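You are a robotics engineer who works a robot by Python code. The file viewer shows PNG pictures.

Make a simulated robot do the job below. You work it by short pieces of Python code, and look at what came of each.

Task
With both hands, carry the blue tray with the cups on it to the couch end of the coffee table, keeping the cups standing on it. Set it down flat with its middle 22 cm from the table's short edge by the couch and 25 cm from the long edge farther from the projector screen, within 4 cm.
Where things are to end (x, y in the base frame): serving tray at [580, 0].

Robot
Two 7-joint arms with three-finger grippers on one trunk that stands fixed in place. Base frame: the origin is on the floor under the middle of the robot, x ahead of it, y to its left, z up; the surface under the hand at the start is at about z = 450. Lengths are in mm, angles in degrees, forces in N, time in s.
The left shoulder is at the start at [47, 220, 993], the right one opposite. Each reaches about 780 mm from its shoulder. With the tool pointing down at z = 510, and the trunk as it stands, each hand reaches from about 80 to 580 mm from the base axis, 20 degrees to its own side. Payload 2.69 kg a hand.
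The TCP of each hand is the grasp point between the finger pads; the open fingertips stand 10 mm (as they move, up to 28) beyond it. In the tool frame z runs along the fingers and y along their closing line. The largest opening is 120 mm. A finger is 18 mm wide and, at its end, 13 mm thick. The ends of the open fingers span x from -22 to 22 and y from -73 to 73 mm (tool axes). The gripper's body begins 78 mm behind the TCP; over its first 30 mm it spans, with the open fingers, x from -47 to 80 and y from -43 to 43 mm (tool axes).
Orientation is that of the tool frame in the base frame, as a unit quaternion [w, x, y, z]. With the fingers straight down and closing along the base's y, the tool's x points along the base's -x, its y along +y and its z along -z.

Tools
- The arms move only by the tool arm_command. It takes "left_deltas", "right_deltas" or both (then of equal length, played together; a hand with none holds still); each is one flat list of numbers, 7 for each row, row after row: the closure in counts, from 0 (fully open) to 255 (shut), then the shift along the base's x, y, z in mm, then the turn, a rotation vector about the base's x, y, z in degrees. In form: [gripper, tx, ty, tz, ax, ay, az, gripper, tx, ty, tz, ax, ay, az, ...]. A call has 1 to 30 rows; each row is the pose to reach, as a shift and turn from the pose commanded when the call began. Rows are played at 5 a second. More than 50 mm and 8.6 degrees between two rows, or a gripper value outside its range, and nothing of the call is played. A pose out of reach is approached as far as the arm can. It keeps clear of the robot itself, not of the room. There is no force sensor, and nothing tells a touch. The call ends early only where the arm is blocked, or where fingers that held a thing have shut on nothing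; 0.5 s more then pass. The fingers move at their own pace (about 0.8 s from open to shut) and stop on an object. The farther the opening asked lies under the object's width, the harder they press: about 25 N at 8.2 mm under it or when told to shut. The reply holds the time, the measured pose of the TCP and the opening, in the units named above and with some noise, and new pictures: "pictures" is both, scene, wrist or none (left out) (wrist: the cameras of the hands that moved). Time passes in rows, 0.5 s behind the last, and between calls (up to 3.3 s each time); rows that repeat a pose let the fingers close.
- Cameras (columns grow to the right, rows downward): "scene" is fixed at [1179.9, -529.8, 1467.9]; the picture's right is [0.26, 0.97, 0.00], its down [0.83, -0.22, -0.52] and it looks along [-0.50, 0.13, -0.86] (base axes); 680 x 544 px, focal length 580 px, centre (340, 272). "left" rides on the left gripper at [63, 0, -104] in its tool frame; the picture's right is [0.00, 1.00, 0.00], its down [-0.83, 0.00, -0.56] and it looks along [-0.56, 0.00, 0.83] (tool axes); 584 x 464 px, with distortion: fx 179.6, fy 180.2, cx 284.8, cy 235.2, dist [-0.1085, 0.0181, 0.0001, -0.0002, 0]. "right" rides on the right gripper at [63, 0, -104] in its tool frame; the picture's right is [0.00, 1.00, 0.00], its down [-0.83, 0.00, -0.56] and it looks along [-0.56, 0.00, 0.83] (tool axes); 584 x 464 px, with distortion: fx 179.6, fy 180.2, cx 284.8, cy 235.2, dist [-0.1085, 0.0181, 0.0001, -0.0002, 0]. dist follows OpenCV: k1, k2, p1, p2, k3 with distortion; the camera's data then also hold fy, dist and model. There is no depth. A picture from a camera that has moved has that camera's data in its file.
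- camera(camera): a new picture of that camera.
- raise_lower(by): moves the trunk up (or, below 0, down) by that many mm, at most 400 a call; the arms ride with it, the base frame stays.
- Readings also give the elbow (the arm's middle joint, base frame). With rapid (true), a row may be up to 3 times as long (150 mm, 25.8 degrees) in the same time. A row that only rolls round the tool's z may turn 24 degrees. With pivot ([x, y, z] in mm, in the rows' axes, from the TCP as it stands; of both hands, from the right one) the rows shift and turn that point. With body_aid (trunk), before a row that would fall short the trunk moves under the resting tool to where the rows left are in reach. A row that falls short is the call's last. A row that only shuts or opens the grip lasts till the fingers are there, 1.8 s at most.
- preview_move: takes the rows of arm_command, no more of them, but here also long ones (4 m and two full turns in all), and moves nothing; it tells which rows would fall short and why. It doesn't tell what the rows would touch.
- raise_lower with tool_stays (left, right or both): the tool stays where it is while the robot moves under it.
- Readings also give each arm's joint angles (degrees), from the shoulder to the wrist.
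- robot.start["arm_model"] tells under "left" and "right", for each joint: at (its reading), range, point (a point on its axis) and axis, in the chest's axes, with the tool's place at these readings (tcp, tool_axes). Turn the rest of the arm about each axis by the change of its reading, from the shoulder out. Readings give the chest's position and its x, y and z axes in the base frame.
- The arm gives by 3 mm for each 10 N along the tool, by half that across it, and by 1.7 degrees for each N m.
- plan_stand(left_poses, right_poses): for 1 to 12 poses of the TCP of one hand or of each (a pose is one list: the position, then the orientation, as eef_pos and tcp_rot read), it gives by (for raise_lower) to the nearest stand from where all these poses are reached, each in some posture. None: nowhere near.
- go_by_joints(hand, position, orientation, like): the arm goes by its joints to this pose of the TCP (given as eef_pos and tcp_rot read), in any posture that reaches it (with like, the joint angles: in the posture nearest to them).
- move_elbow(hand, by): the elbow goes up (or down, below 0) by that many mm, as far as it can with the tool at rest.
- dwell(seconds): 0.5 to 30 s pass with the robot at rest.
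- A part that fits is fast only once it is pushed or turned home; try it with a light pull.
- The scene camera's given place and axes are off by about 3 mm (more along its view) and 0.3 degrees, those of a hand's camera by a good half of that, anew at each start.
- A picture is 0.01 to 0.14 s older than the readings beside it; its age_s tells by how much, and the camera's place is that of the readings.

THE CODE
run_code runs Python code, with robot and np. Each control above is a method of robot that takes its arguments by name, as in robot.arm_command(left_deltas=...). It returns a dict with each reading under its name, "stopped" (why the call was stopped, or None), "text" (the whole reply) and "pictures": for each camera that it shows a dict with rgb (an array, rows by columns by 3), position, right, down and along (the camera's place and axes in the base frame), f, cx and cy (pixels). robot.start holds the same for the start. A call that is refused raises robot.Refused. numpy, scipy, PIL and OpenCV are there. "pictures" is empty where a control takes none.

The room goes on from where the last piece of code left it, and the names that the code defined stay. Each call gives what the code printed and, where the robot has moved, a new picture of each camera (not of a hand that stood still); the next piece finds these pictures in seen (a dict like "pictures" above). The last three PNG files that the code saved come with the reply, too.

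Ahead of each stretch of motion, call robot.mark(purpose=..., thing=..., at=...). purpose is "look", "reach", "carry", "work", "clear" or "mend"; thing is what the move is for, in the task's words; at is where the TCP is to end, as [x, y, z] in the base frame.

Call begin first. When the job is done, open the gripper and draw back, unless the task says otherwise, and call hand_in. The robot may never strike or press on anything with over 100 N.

Request:
begin()

```text
The code runs in /workdir/runs/start0.
clock: 0.0
left_eef_pos: [468.9, 18.5, 754.2]
left_tcp_rot: [0.001, 0.0, 1.0, 0.0]
left_finger_gap: 120.1
left_joint angles: [146.5, -7.2, 32.9, 79.4, -31.4, -50.5, 45.7]
left_elbow: [305.0, 168.3, 1125.6]
right_eef_pos: [317.6, -252.0, 742.6]
right_tcp_rot: [0.002, 0.0, 1.0, -0.001]
right_finger_gap: 120.1
right_joint angles: [169.6, -3.2, -9.4, 133.4, 32.7, -14.9, -37.8]
right_elbow: [235.8, -207.1, 1216.3]
trunk travel left (down, up): [-362.0, 76.0]
chest position: [28.2, 0.0, 1001.7]
chest axes: [[0.9129, -0.0002, -0.4081], [0.0002, 1.0, 0.0], [0.4081, -0.0001, 0.9129]]
at 0 s; pictures: scene, right, left
```

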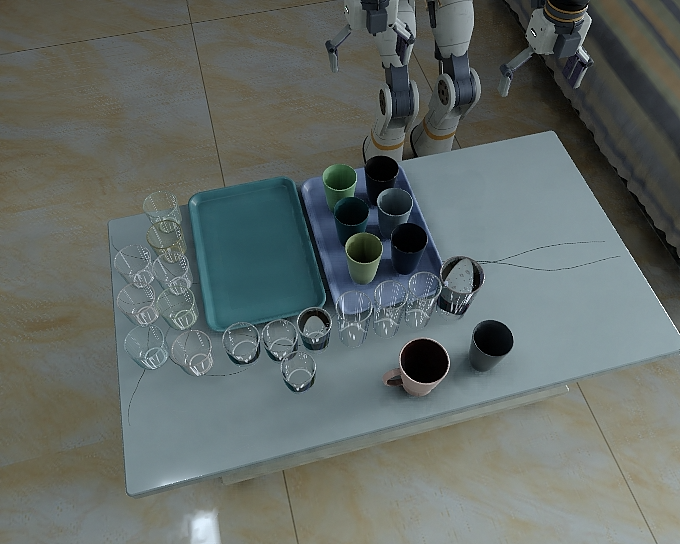

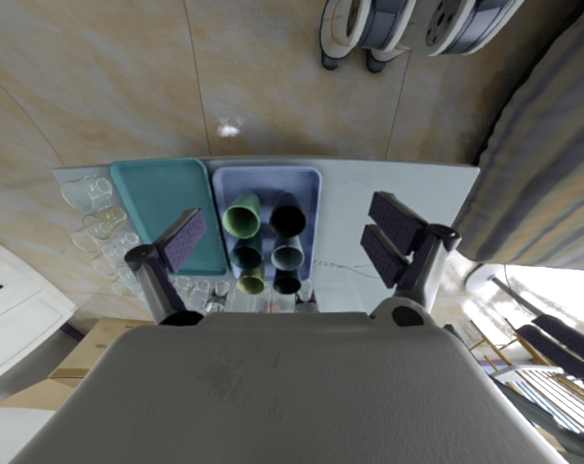

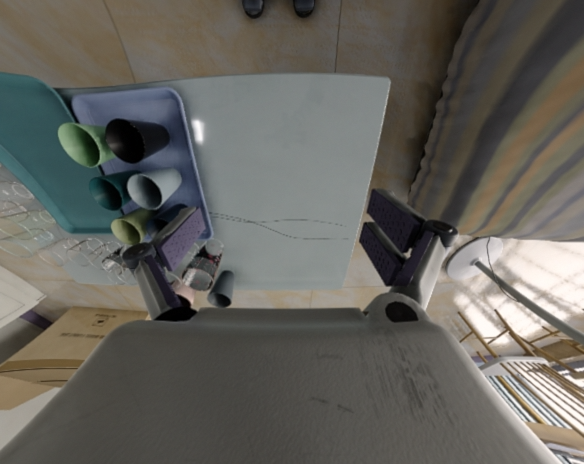

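```python
import numpy as np, cv2, json
from PIL import Image
S=robot.start
print(S.keys())
for k,v in S.items():
    if k not in('pictures',): print(k,v)
for k,p in S['pictures'].items():
    print(k,{a:(b if a!='rgb' else b.shape) for a,b in p.items()})
def crop(p,box,s,name):
    im=Image.fromarray(p['rgb'] if isinstance(p,dict) else p).crop(box)
    im=im.resize((im.width*s,im.height*s),Image.BICUBIC); im.save(name)
P0=S['pictures']
crop(P0['scene'],(280,130,520,370),5,'a.png')
crop(P0['right'],(180,140,360,320),6,'b.png')
crop(P0['left'],(40,60,280,320),5,'c.png')
```

```text
dict_keys(['stopped', 'text', 'clock', 'left_eef_pos', 'left_tcp_rot', 'left_finger_gap', 'left_joint angles', 'left_elbow', 'right_eef_pos', 'right_tcp_rot', 'right_finger_gap', 'right_joint angles', 'right_elbow', 'trunk travel left (down, up)', 'chest position', 'chest axes', 'pictures', 'arm_model'])
stopped None
text clock: 0.0
left_eef_pos: [468.9, 18.5, 754.2]
left_tcp_rot: [0.001, 0.0, 1.0, 0.0]
left_finger_gap: 120.1
left_joint angles: [146.5, -7.2, 32.9, 79.4, -31.4, -50.5, 45.7]
left_elbow: [305.0, 168.3, 1125.6]
right_eef_pos: [317.6, -252.0, 742.6]
right_tcp_rot: [0.002, 0.0, 1.0, -0.001]
right_finger_gap: 120.1
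right_joint angles: [169.6, -3.2, -9.4, 133.4, 32.7, -14.9, -37.8]
right_elbow: [235.8, -207.1, 1216.3]
trunk travel left (down, up): [-362.0, 76.0]
chest position: [28.2, 0.0, 1001.7]
chest axes: [[0.9129, -0.0002, -0.4081], [0.0002, 1.0, 0.0], [0.4081, -0.0001, 0.9129]]
clock 0.0
left_eef_pos [468.9, 18.5, 754.2]
left_tcp_rot [0.001, 0.0, 1.0, 0.0]
left_finger_gap 120.1
left_joint angles [146.5, -7.2, 32.9, 79.4, -31.4, -50.5, 45.7]
left_elbow [305.0, 168.3, 1125.6]
right_eef_pos [317.6, -252.0, 742.6]
right_tcp_rot [0.002, 0.0, 1.0, -0.001]
right_finger_gap 120.1
right_joint angles [169.6, -3.2, -9.4, 133.4, 32.7, -14.9, -37.8]
right_elbow [235.8, -207.1, 1216.3]
trunk travel left (down, up) [-362.0, 76.0]
chest position [28.2, 0.0, 1001.7]
chest axes [[0.9129, -0.0002, -0.4081], [0.0002, 1.0, 0.0], [0.4081, -0.0001, 0.9129]]
arm_model {'left': {'at': [146.5, -7.21, 32.86, 79.4, -31.37, -50.53, 45.68], 'range': [[-66.0, 170.0], [-23.0, 147.0], [-147.0, 147.0], [2.0, 144.0], [-164.0, 164.0], [-115.0, 115.0], [-172.0, 172.0]], 'point': [[20.0, 154.2, 0.0], [20.0, 220.2, 0.0], [67.8, 209.3, 72.3], [198.2, 168.4, 226.2], [274.7, 120.3, 221.0], [412.2, 19.3, 155.3], [434.7, 19.3, 105.1]], 'axis': [[0.0, -1.0, 0.0], [-0.8339, 0.0, 0.552], [-0.5476, 0.1255, -0.8273], [0.5106, 0.8334, -0.2116], [-0.7523, 0.5522, 0.3594], [-0.6527, -0.6989, -0.2924], [-0.4089, 0.0001, 0.9126]], 'slides': [False, False, False, False, False, False, False], 'tcp': [502.4, 19.3, -45.8], 'tool_axes': [[-0.9126, -0.0004, -0.4089], [-0.0003, 1.0, -0.0003], [0.4089, -0.0001, -0.9126]]}, 'right': {'at': [169.6, -3.18, -9.43, 133.44, 32.74, -14.89, -37.83], 'range': [[-66.0, 170.0], [-23.0, 147.0], [-147.0, 147.0], [2.0, 144.0], [-164.0, 164.0], [-115.0, 115.0], [-172.0, 172.0]], 'point': [[20.0, -154.2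, 0.0], [20.0, -220.2, 0.0], [35.8, -215.4, 85.8], [100.0, -208.7, 281.2], [172.7, -224.2, 229.4], [279.0, -252.9, 83.6], [301.6, -252.9, 33.4]], 'axis': [[0.0, -1.0, 0.0], [0.9836, 0.0, -0.1806], [0.1803, 0.0555, 0.982], [0.1513, 0.985, -0.0835], [0.5818, -0.157, -0.798], [-0.5595, -0.7894, -0.2525], [0.4105, 0.0008, -0.9119]], 'slides': [False, False, False, False, False, False, False], 'tcp': [369.5, -252.8, -117.4], 'tool_axes': [[-0.9119, 0.0007, -0.4105], [0.0003, 1.0, 0.001], [0.4105, 0.0008, -0.9119]]}}
scene {'position': array([1179.9, -529.8, 1467.9]), 'right': array([0.2576, 0.9662, 0.    ]), 'down': array([ 0.8276, -0.2206, -0.5161]), 'along': array([-0.4987,  0.133 , -0.8565]), 'f': 580.3, 'cx': 340.0, 'cy': 272.0, 'age_s': 0.034, 'rgb': (544, 680, 3)}
right {'position': array([ 253.7, -253.6,  845.3]), 'right': array([-2.6e-03,  1.0e+00,  4.0e-04]), 'down': array([0.8298, 0.002 , 0.558 ]), 'along': array([ 0.558 ,  0.0018, -0.8298]), 'f': 179.6, 'cx': 284.8, 'cy': 235.2, 'fy': 180.2, 'dist': array([-1.085e-01,  1.810e-02,  1.000e-04, -2.000e-04,  0.000e+00]), 'model': 'radial', 'age_s': 0.034, 'rgb': (464, 584, 3)}
left {'position': array([404.4,  22.1, 858.6]), 'right': array([4.6e-03, 1.0e+00, 4.0e-04]), 'down': array([ 0.8305, -0.0041,  0.557 ]), 'along': array([ 0.557 , -0.0023, -0.8305]), 'f': 179.6, 'cx': 284.8, 'cy': 235.2, 'fy': 180.2, 'dist': array([-1.085e-01,  1.810e-02,  1.000e-04, -2.000e-04,  0.000e+00]), 'model': 'radial', 'age_s': 0.021, 'rgb': (464, 584, 3)}
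at 0 s; pictures: a.png, b.png, c.png
```

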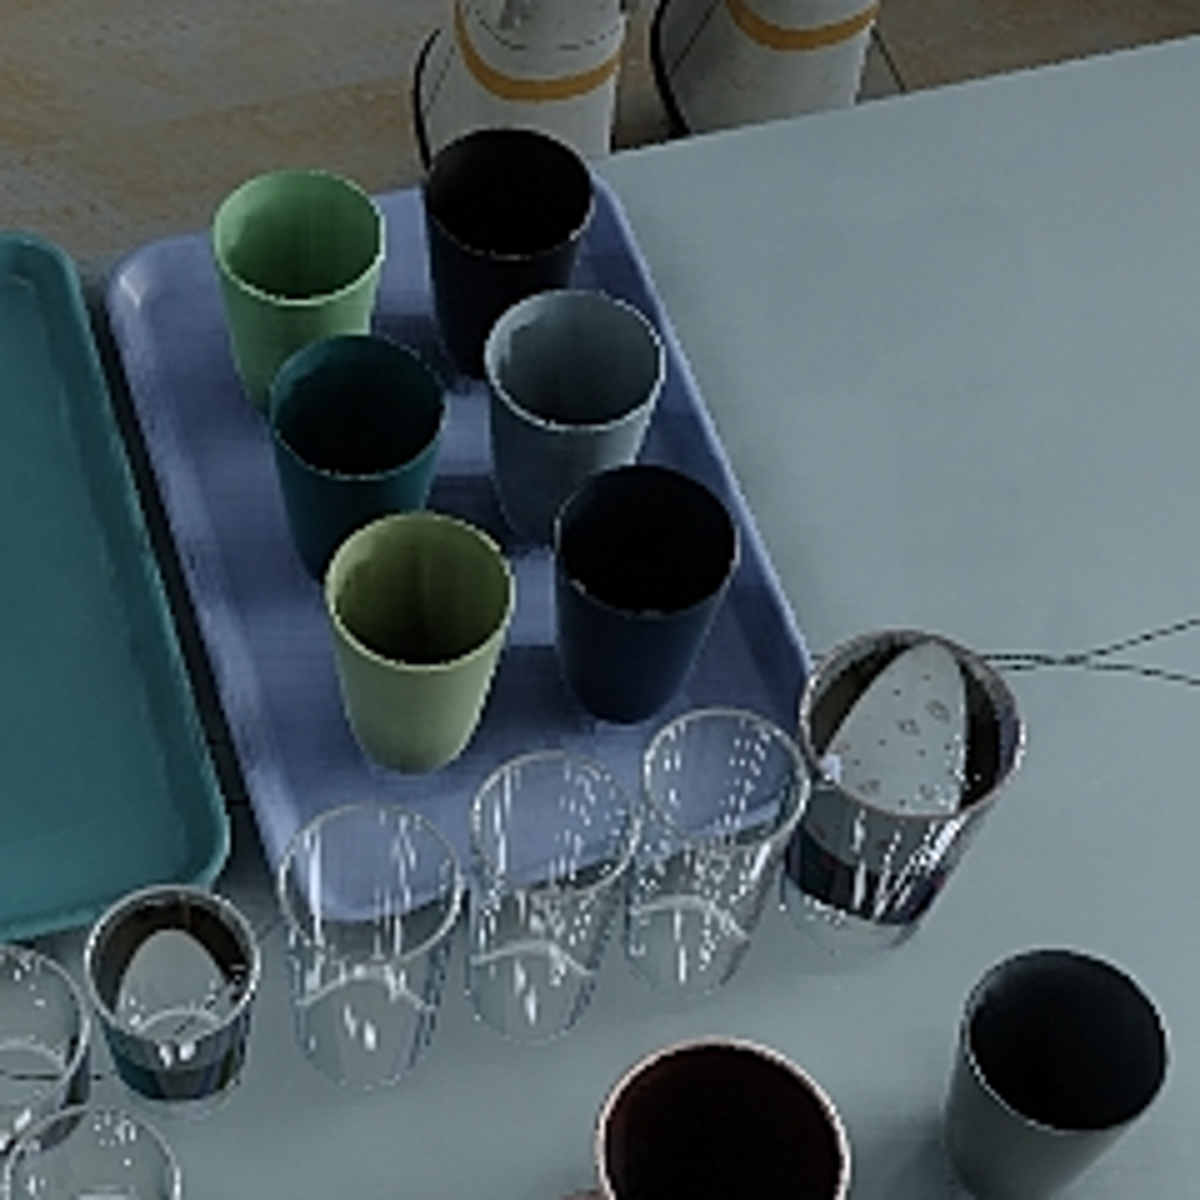

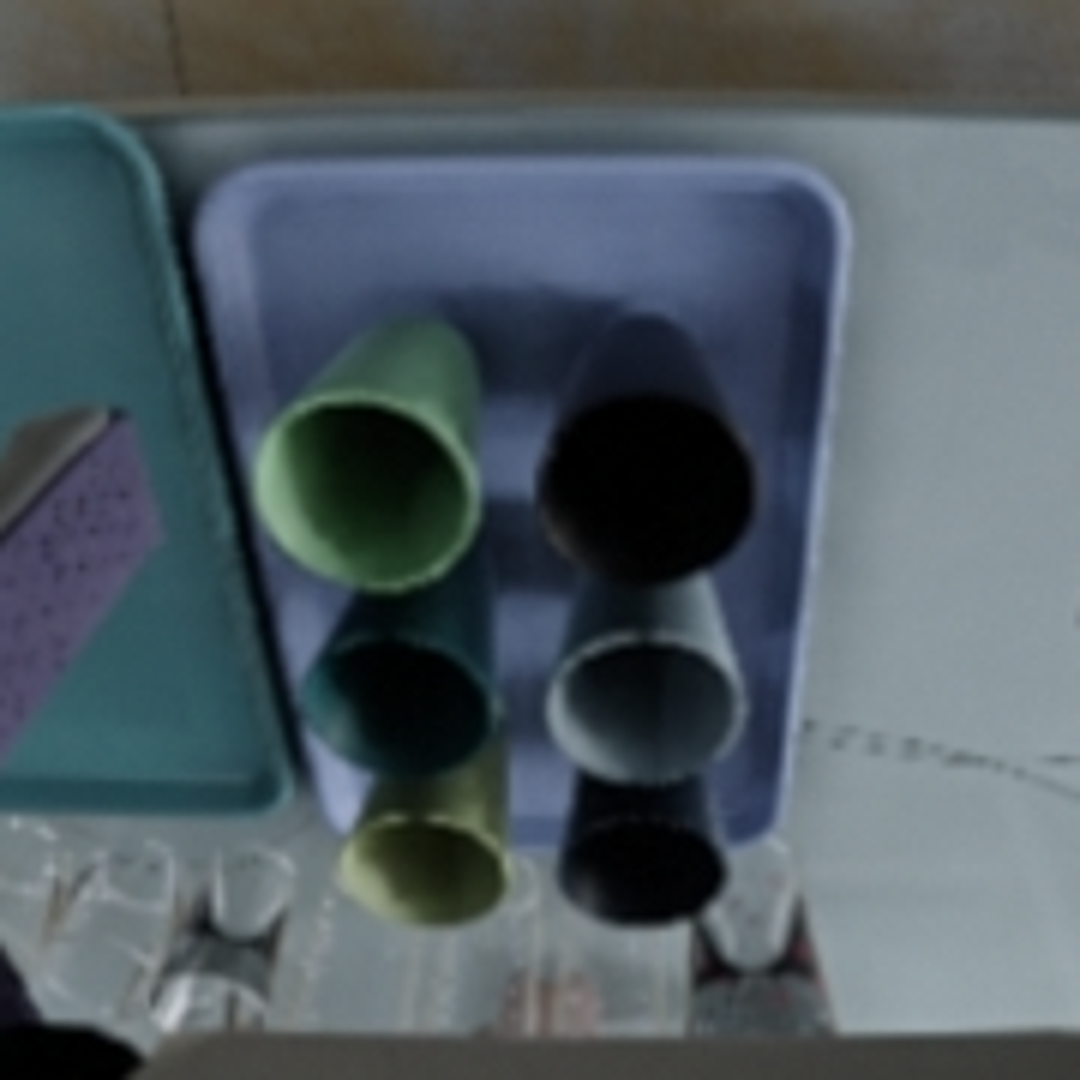

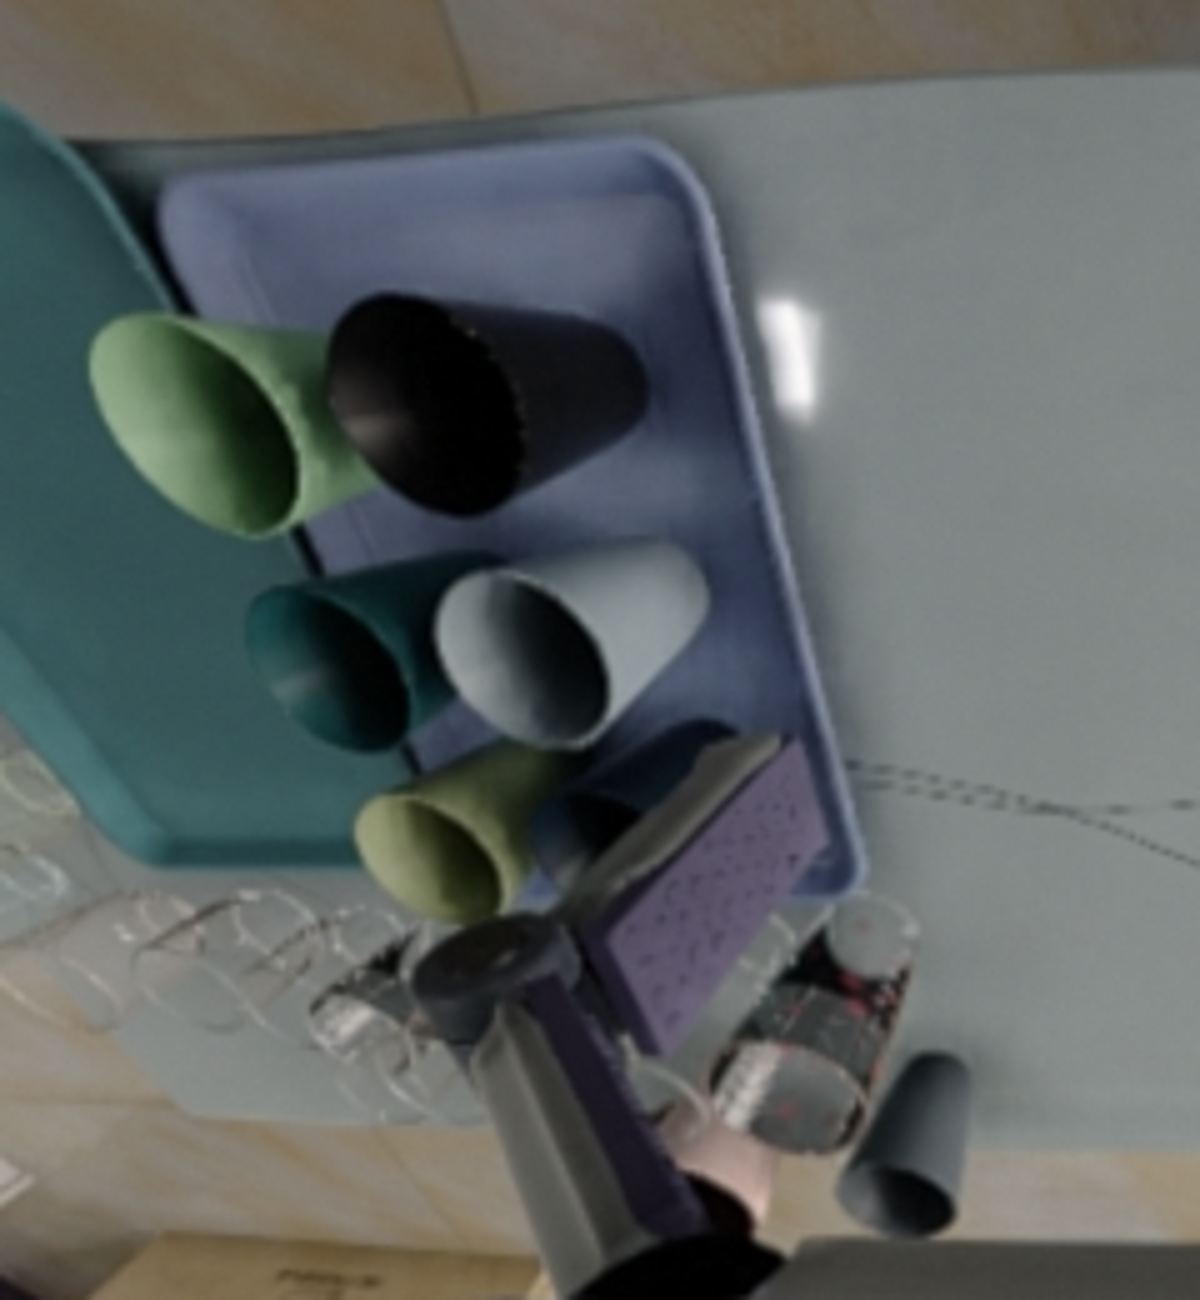

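```python
def Kd(p):
    K=np.array([[p['f'],0,p['cx']],[0,p.get('fy',p['f']),p['cy']],[0,0,1.]])
    return K,np.array(p.get('dist',np.zeros(5)),float)
def Rc(p):
    R=np.array([p['right'],p['down'],p['along']],float)
    u,s,vt=np.linalg.svd(R); return u@vt
def proj(p,X):
    X=np.asarray(X,float).reshape(-1,3)
    C=(X-p['position'])@Rc(p).T
    K,d=Kd(p)
    x=C[:,0]/C[:,2]; y=C[:,1]/C[:,2]; r2=x*x+y*y
    k=1+d[0]*r2+d[1]*r2**2+d[4]*r2**3
    xd=x*k+2*d[2]*x*y+d[3]*(r2+2*x*x); yd=y*k+d[2]*(r2+2*y*y)+2*d[3]*x*y
    return np.c_[K[0,0]*xd+K[0,2],K[1,1]*yd+K[1,2]]
def ray(p,uv):
    K,d=Kd(p)
    n=cv2.undistortPointsIter(np.array(uv,float).reshape(-1,1,2),K,d,None,None,(3,100,1e-9)).reshape(-1,2)
    r=np.c_[n,np.ones(len(n))]@Rc(p)
    return r/np.linalg.norm(r,axis=1)[:,None]
def onz(p,uv,z):
    r=ray(p,uv); t=(z-p['position'][2])/r[:,2]
    return p['position']+r*t[:,None]
def tri(obs):
    A=np.zeros((3,3));b=np.zeros(3);L=[]
    for p,uv in obs:
        r=ray(p,uv)[0];M=np.eye(3)-np.outer(r,r);A+=M;b+=M@p['position'];L.append((M,p['position']))
    X=np.linalg.solve(A,b)
    return X.round(1),[round(float(np.linalg.norm(M@(X-c))),1) for M,c in L]
def top(p,z,xr,yr,s,name,grid=50):
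    xs=np.arange(xr[0],xr[1],1/s); ys=np.arange(yr[0],yr[1],1/s)
    Y,X=np.meshgrid(ys,xs)
    uv=proj(p,np.c_[X.ravel(),Y.ravel(),np.full(X.size,z)]).astype(np.float32)
    im=cv2.remap(np.ascontiguousarray(p['rgb']),uv[:,0].reshape(X.shape),uv[:,1].reshape(X.shape),cv2.INTER_CUBIC)
    im=(255*(im/255.)**0.75).astype(np.uint8)
    ov=im.copy()
    for x in range(int(np.ceil(xr[0]/grid))*grid,xr[1],grid):
        r=int((x-xr[0])*s); cv2.line(ov,(0,r),(im.shape[1],r),(255,255,0),1); cv2.putText(im,str(x),(2,r-2),0,0.45,(255,0,0),1);cv2.putText(ov,str(x),(2,r-2),0,0.45,(255,0,0),1)
    for y in range(int(np.ceil(yr[0]/grid))*grid,yr[1],grid):
        c=int((y-yr[0])*s); cv2.line(ov,(c,0),(c,im.shape[0]),(255,255,0),1); cv2.putText(im,str(y),(c+2,12),0,0.45,(255,0,0),1);cv2.putText(ov,str(y),(c+2,12),0,0.45,(255,0,0),1)
    im=cv2.addWeighted(im,0.7,ov,0.3,0)
    if name: Image.fromarray(im).save(name)
    return im
sc,rc,lc=P0['scene'],P0['right'],P0['left']
print('table corners',onz(sc,[(108,221),(553,130),(128,496)],450))
print(tri([(sc,(553,130)),(rc,(479,167)),(lc,(390,78))]))
print(tri([(sc,(108,221)),(rc,(53,169))]))
top(sc,450,(250,1050),(-900,300),1,'a.png',100)
top(rc,470,(300,780),(-480,-100),2.5,'b.png')
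top(sc,470,(300,780),(-480,-100),2.5,'c.png')
```

```text
table corners [[ 333.59310446 -823.35123682  450.        ]
 [ 334.21915824  225.2270892   450.        ]
 [ 916.35476325 -824.04107812  450.        ]]
(array([325.7, 228.2, 436.5]), [5.6, 3.7, 2.7])
(array([ 328.4, -825.3,  444.1]), [0.3, 0.3])
at 0 s; pictures: a.png, b.png, c.png
```

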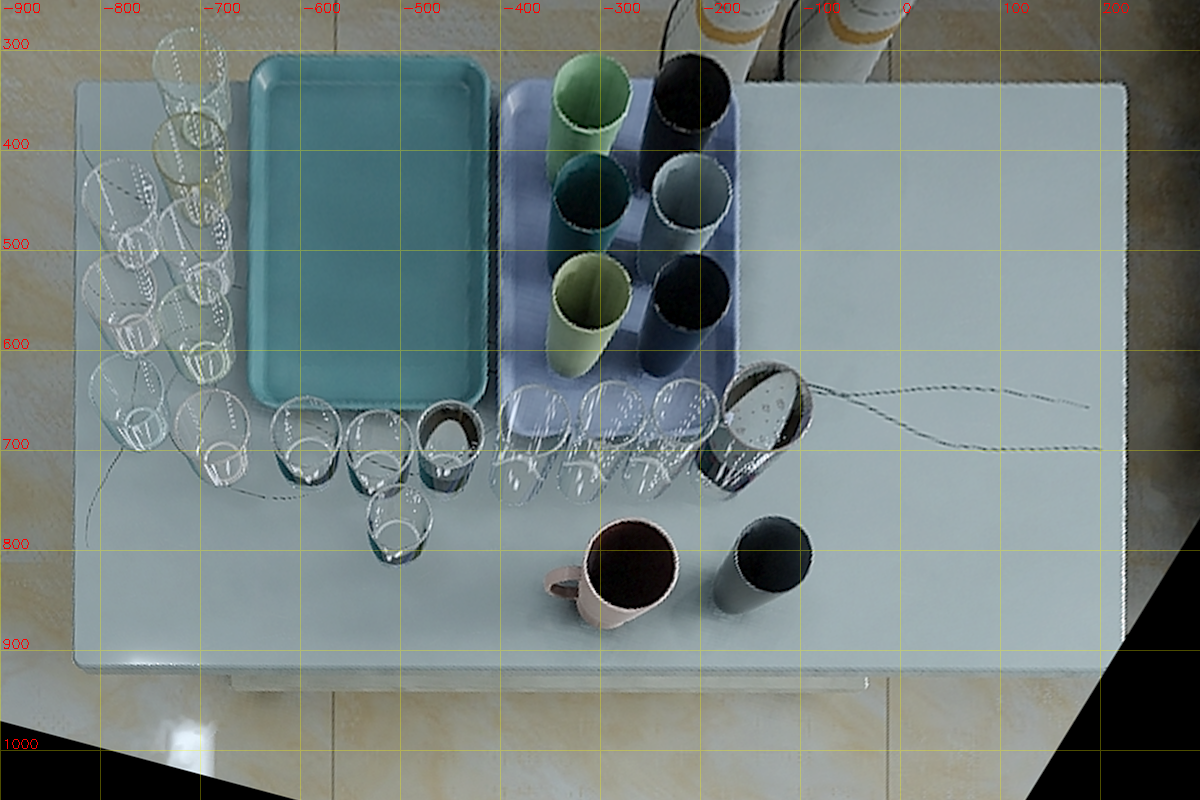

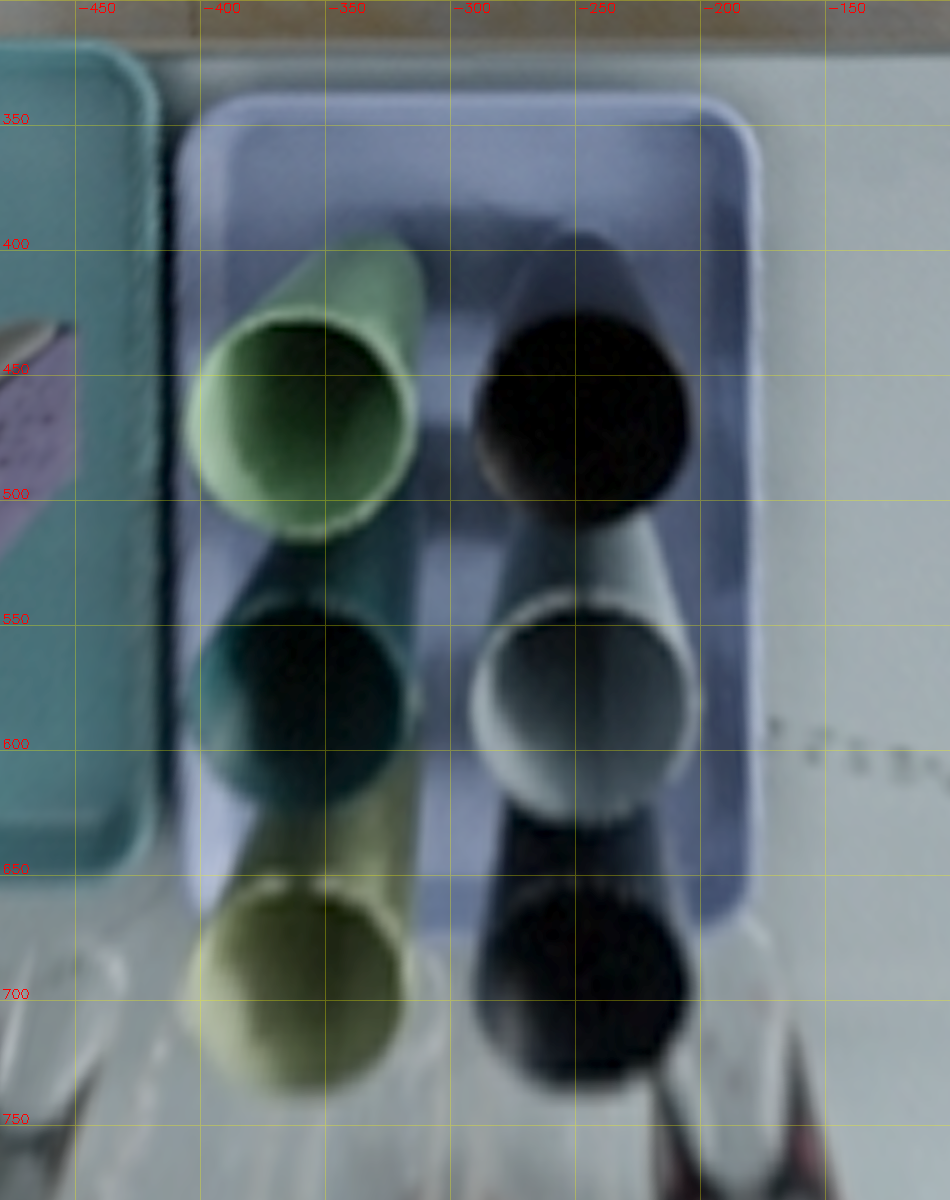

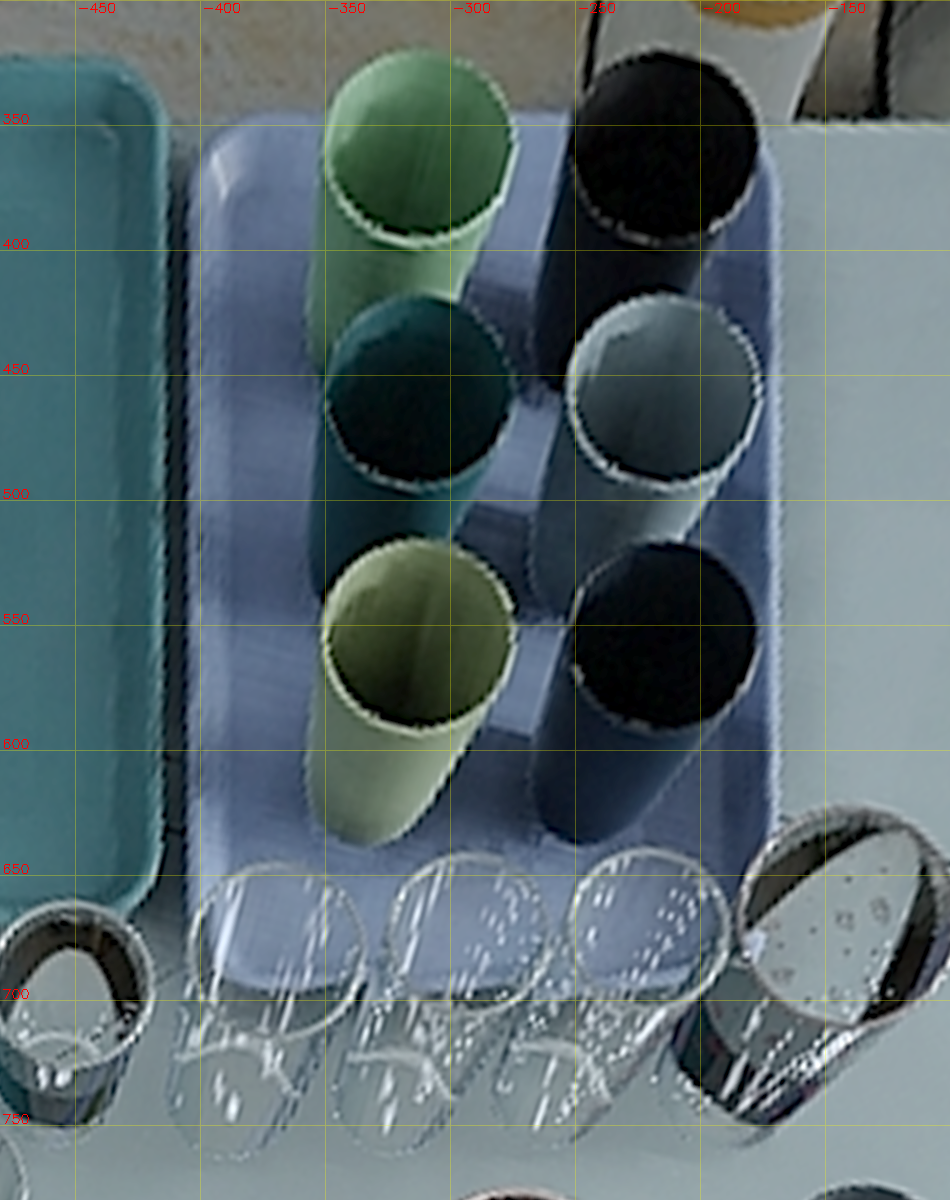

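```python
def avg(cam,n=5):
    ps=[robot.camera(camera=cam)['pictures'][cam] for _ in range(n)]
    p=dict(ps[0])
    p['rgb']=np.mean([q['rgb'].astype(float) for q in ps],0).round().astype(np.uint8)
    for k in('position','right','down','along'): p[k]=np.mean([q[k] for q in ps],0)
    return p
sc,rc,lc=avg('scene'),avg('right'),avg('left')
for p in(sc,rc,lc): print(p['position'],p['right'],p['along'])
def gam(a,g=0.65): return (255*(a/255.)**g).astype(np.uint8)
crop(gam(sc['rgb']),(310,0,610,110),5,'a.png')
top(lc,462,(300,780),(-480,-100),2.5,'b.png')
crop(gam(lc['rgb']),(100,170,480,340),4,'c.png')
```

```text
[1179.9 -529.8 1467.9] [0.2576 0.9662 0.    ] [-0.4987  0.133  -0.8565]
[ 253.7 -253.6  845.3] [-2.6e-03  1.0e+00  4.0e-04] [ 0.558   0.0018 -0.8298]
[404.4  22.1 858.6] [4.6e-03 1.0e+00 4.0e-04] [ 0.557  -0.0023 -0.8305]
at 0 s; pictures: a.png, b.png, c.png
```

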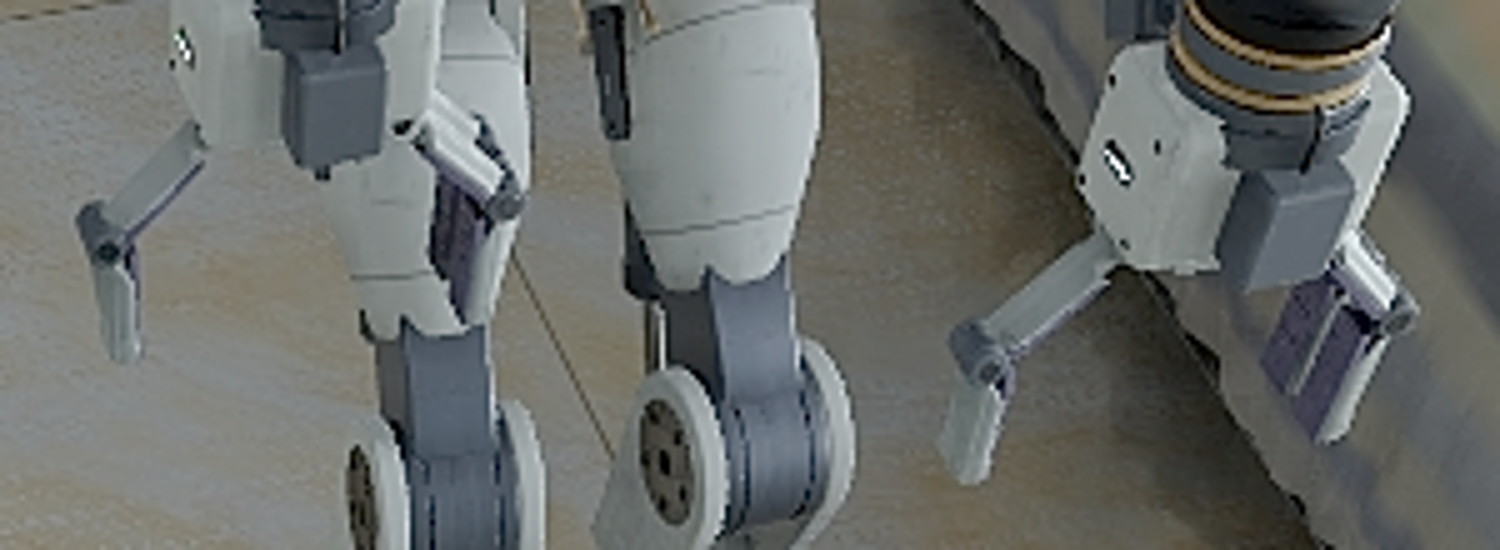

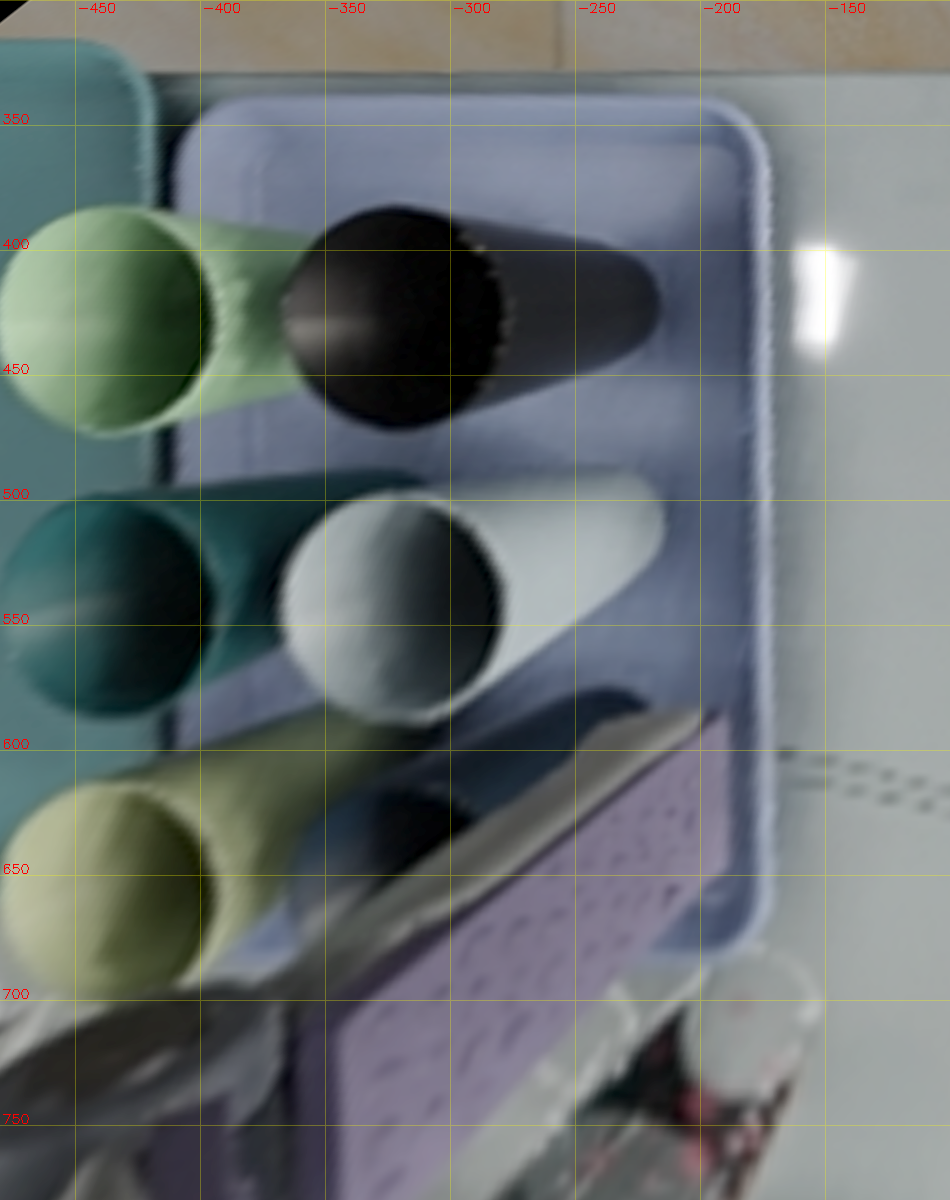

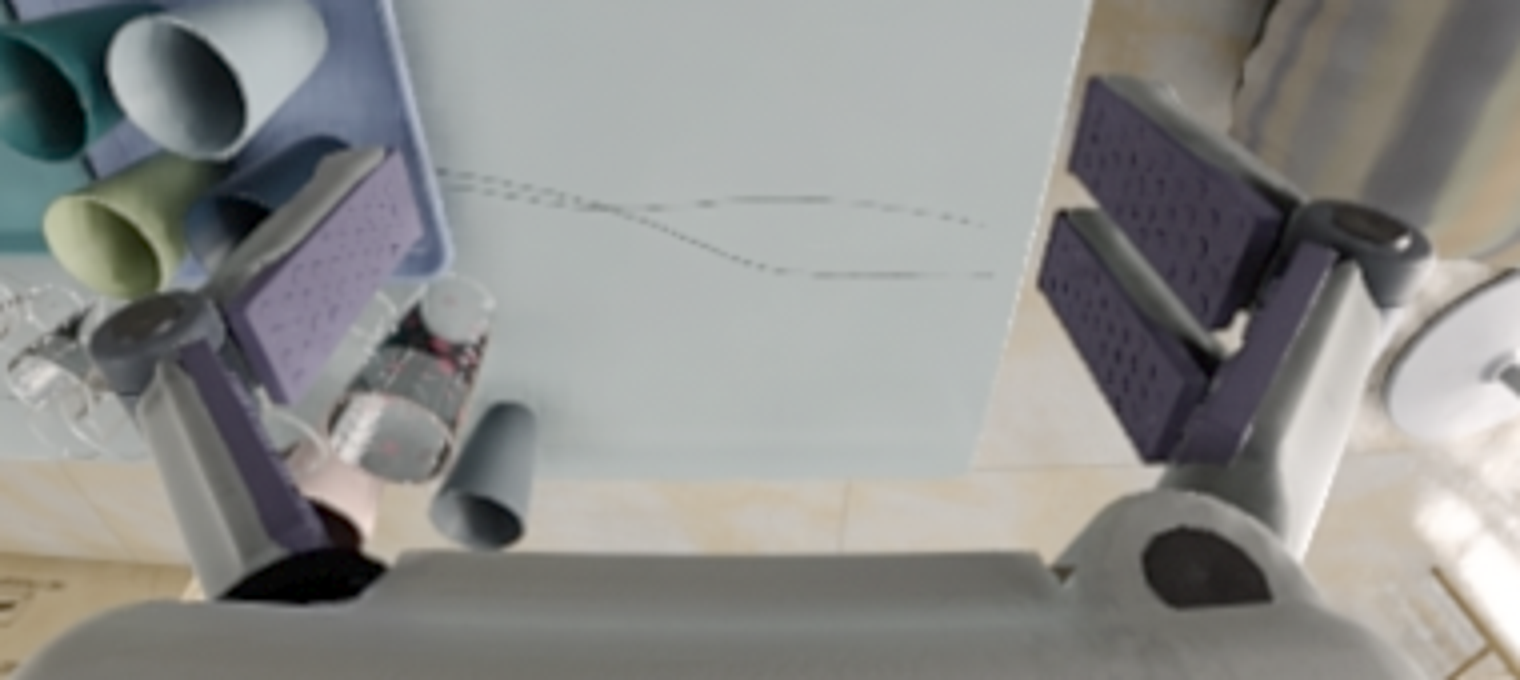

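```python
from scipy.ndimage import map_coordinates, gaussian_filter1d
from scipy.optimize import least_squares
from scipy.spatial.transform import Rotation as Rot
def edge_pts(p,X,T,w=3.0):
    # X 3D points, T tangents; find the strongest colour edge along the picture normal
    uv=proj(p,X); t=proj(p,X+T)-uv; t/=np.linalg.norm(t,axis=1)[:,None]; n=np.c_[-t[:,1],t[:,0]]
    s=np.arange(-w-1,w+1.01,0.1); im=p['rgb'].astype(float); out=[]
    for u,nn,tt in zip(uv,n,t):
        pr=0
        for o in(-1,0,1):
            q=u+s[:,None]*nn+o*tt
            pr=pr+np.stack([map_coordinates(im[...,c],[q[:,1],q[:,0]],order=1) for c in range(3)],1)
        g=np.linalg.norm(gaussian_filter1d(pr,6,axis=0,order=1),axis=1); g[np.abs(s)>w]=0
        out.append(u+s[g.argmax()]*nn)
    return np.array(out)
def line(a,b,n=12):
    a=np.array(a,float);b=np.array(b,float);X=np.linspace(a,b,n);return X,np.tile((b-a)/np.linalg.norm(b-a),(n,1))
E=[] # cam, name, uv
def add(c,name,a,b,w=3):
    p=dict(s=sc,r=rc,l=lc)[c]; X,T=line(a,b); E.append((c,name,edge_pts(p,X,T,w)))
add('s','tx0',(333,-120,450),(333,200,450))
add('l','tx0',(329,-350,462),(329,200,462))
add('r','tx0',(321,-170,470),(323,150,470),2)
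add('s','ty1',(350,226,450),(850,226,450))
add('l','ty1',(350,222,450),(850,222,450),4)
add('r','ty1',(350,222,450),(520,222,450),4)
add('s','ty0',(400,-824,450),(880,-824,450))
add('s','by1',(390,-168,470),(620,-168,470),2)
add('s','by0',(390,-404,470),(620,-405,470),2)
add('s','bx0',(346,-377,470),(346,-355,470),2)
add('r','by1',(380,-176,470),(620,-177,470),2)
add('r','by0',(380,-409,470),(620,-408,470),2)
add('r','bx0',(337,-375,470),(337,-210,470),2)
add('r','bx1',(672,-310,470),(672,-285,470),2)
add('l','by1',(380,-172,462),(640,-171,462),2)
add('l','bx0',(338,-375,462),(338,-210,462),2)
add('l','by0',(367,-410,462),(383,-411,462),1.5)
add('l','by0',(476,-411,462),(490,-411,462),1.5)
for c,p,box,s,nm in(('s',sc,(280,120,560,340),5,'a.png'),('r',rc,(190,140,360,310),7,'b.png'),('l',lc,(50,60,280,260),6,'c.png')):
    im=np.array(Image.fromarray(gam(p['rgb'])).crop(box).resize(((box[2]-box[0])*s,(box[3]-box[1])*s),Image.BICUBIC))
    for cc,n_,uv in E:
        if cc==c:
            for u in uv: cv2.circle(im,(int((u[0]+.5-box[0])*s),int((u[1]+.5-box[1])*s)),2,(255,0,0),-1)
    Image.fromarray(im).save(nm)
for c,n_,uv in sorted(E,key=lambda e:e[1]):
    p=dict(s=sc,r=rc,l=lc)[c]; ax=0 if n_[1]=='x' else 1
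    zs=(440,450) if n_[0]=='t' else (460,470)
    print(n_,c,[ (z,round(float(np.median(onz(p,uv,z)[:,ax])),1)) for z in zs], onz(p,uv,zs[0])[:,ax].round(0))
```

```text
bx0 s [(460, 337.2), (470, 345.6)] [338. 337. 337. 337. 337. 337. 337. 337. 337. 338. 338. 338.]
bx0 r [(460, 339.2), (470, 337.0)] [340. 339. 339. 339. 339. 339. 339. 339. 339. 339. 339. 339.]
bx0 l [(460, 337.7), (470, 339.4)] [339. 338. 338. 338. 338. 338. 338. 338. 338. 338. 338. 338.]
bx1 r [(460, 683.1), (470, 672.0)] [685. 684. 683. 683. 683. 683. 683. 683. 683. 691. 688. 685.]
by0 s [(460, -403.5), (470, -404.7)] [-404. -403. -404. -403. -404. -403. -404. -403. -403. -403. -403. -404.]
by0 r [(460, -413.0), (470, -408.9)] [-413. -414. -413. -413. -411. -414. -413. -412. -413. -413. -413. -411.]
by0 l [(460, -411.8), (470, -400.9)] [-412. -412. -412. -412. -412. -412. -412. -412. -412. -412. -412. -411.]
by0 l [(460, -411.4), (470, -400.5)] [-411. -411. -411. -411. -412. -412. -411. -411. -411. -411. -412. -412.]
by1 s [(460, -168.6), (470, -172.1)] [-168. -168. -168. -169. -169. -169. -169. -169. -169. -169. -168. -168.]
by1 r [(460, -178.6), (470, -180.6)] [-178. -178. -178. -179. -179. -179. -178. -179. -179. -179. -179. -179.]
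by1 l [(460, -177.1), (470, -172.1)] [-173. -177. -177. -173. -172. -177. -177. -177. -177. -177. -177. -177.]
tx0 s [(440, 324.4), (450, 332.7)] [323. 324. 325. 324. 324. 324. 325. 324. 324. 325. 324. 324.]
tx0 l [(440, 324.8), (450, 326.7)] [324. 325. 324. 327. 326. 326. 326. 325. 325. 324. 325. 324.]
tx0 r [(440, 327.8), (450, 326.0)] [328. 328. 328. 328. 328. 328. 328. 328. 328. 328. 327. 327.]
ty0 s [(440, -827.6), (450, -824.7)] [-827. -827. -827. -821. -827. -828. -827. -828. -828. -829. -829. -828.]
ty1 s [(440, 232.8), (450, 225.4)] [234. 234. 234. 233. 233. 233. 233. 232. 233. 232. 232. 232.]
ty1 l [(440, 226.9), (450, 222.0)] [227. 227. 227. 227. 227. 235. 227. 235. 228. 227. 223. 224.]
ty1 r [(440, 226.5), (450, 214.7)] [227. 227. 227. 227. 226. 226. 226. 226. 226. 226. 245. 236.]
at 0 s; pictures: a.png, b.png, c.png
```

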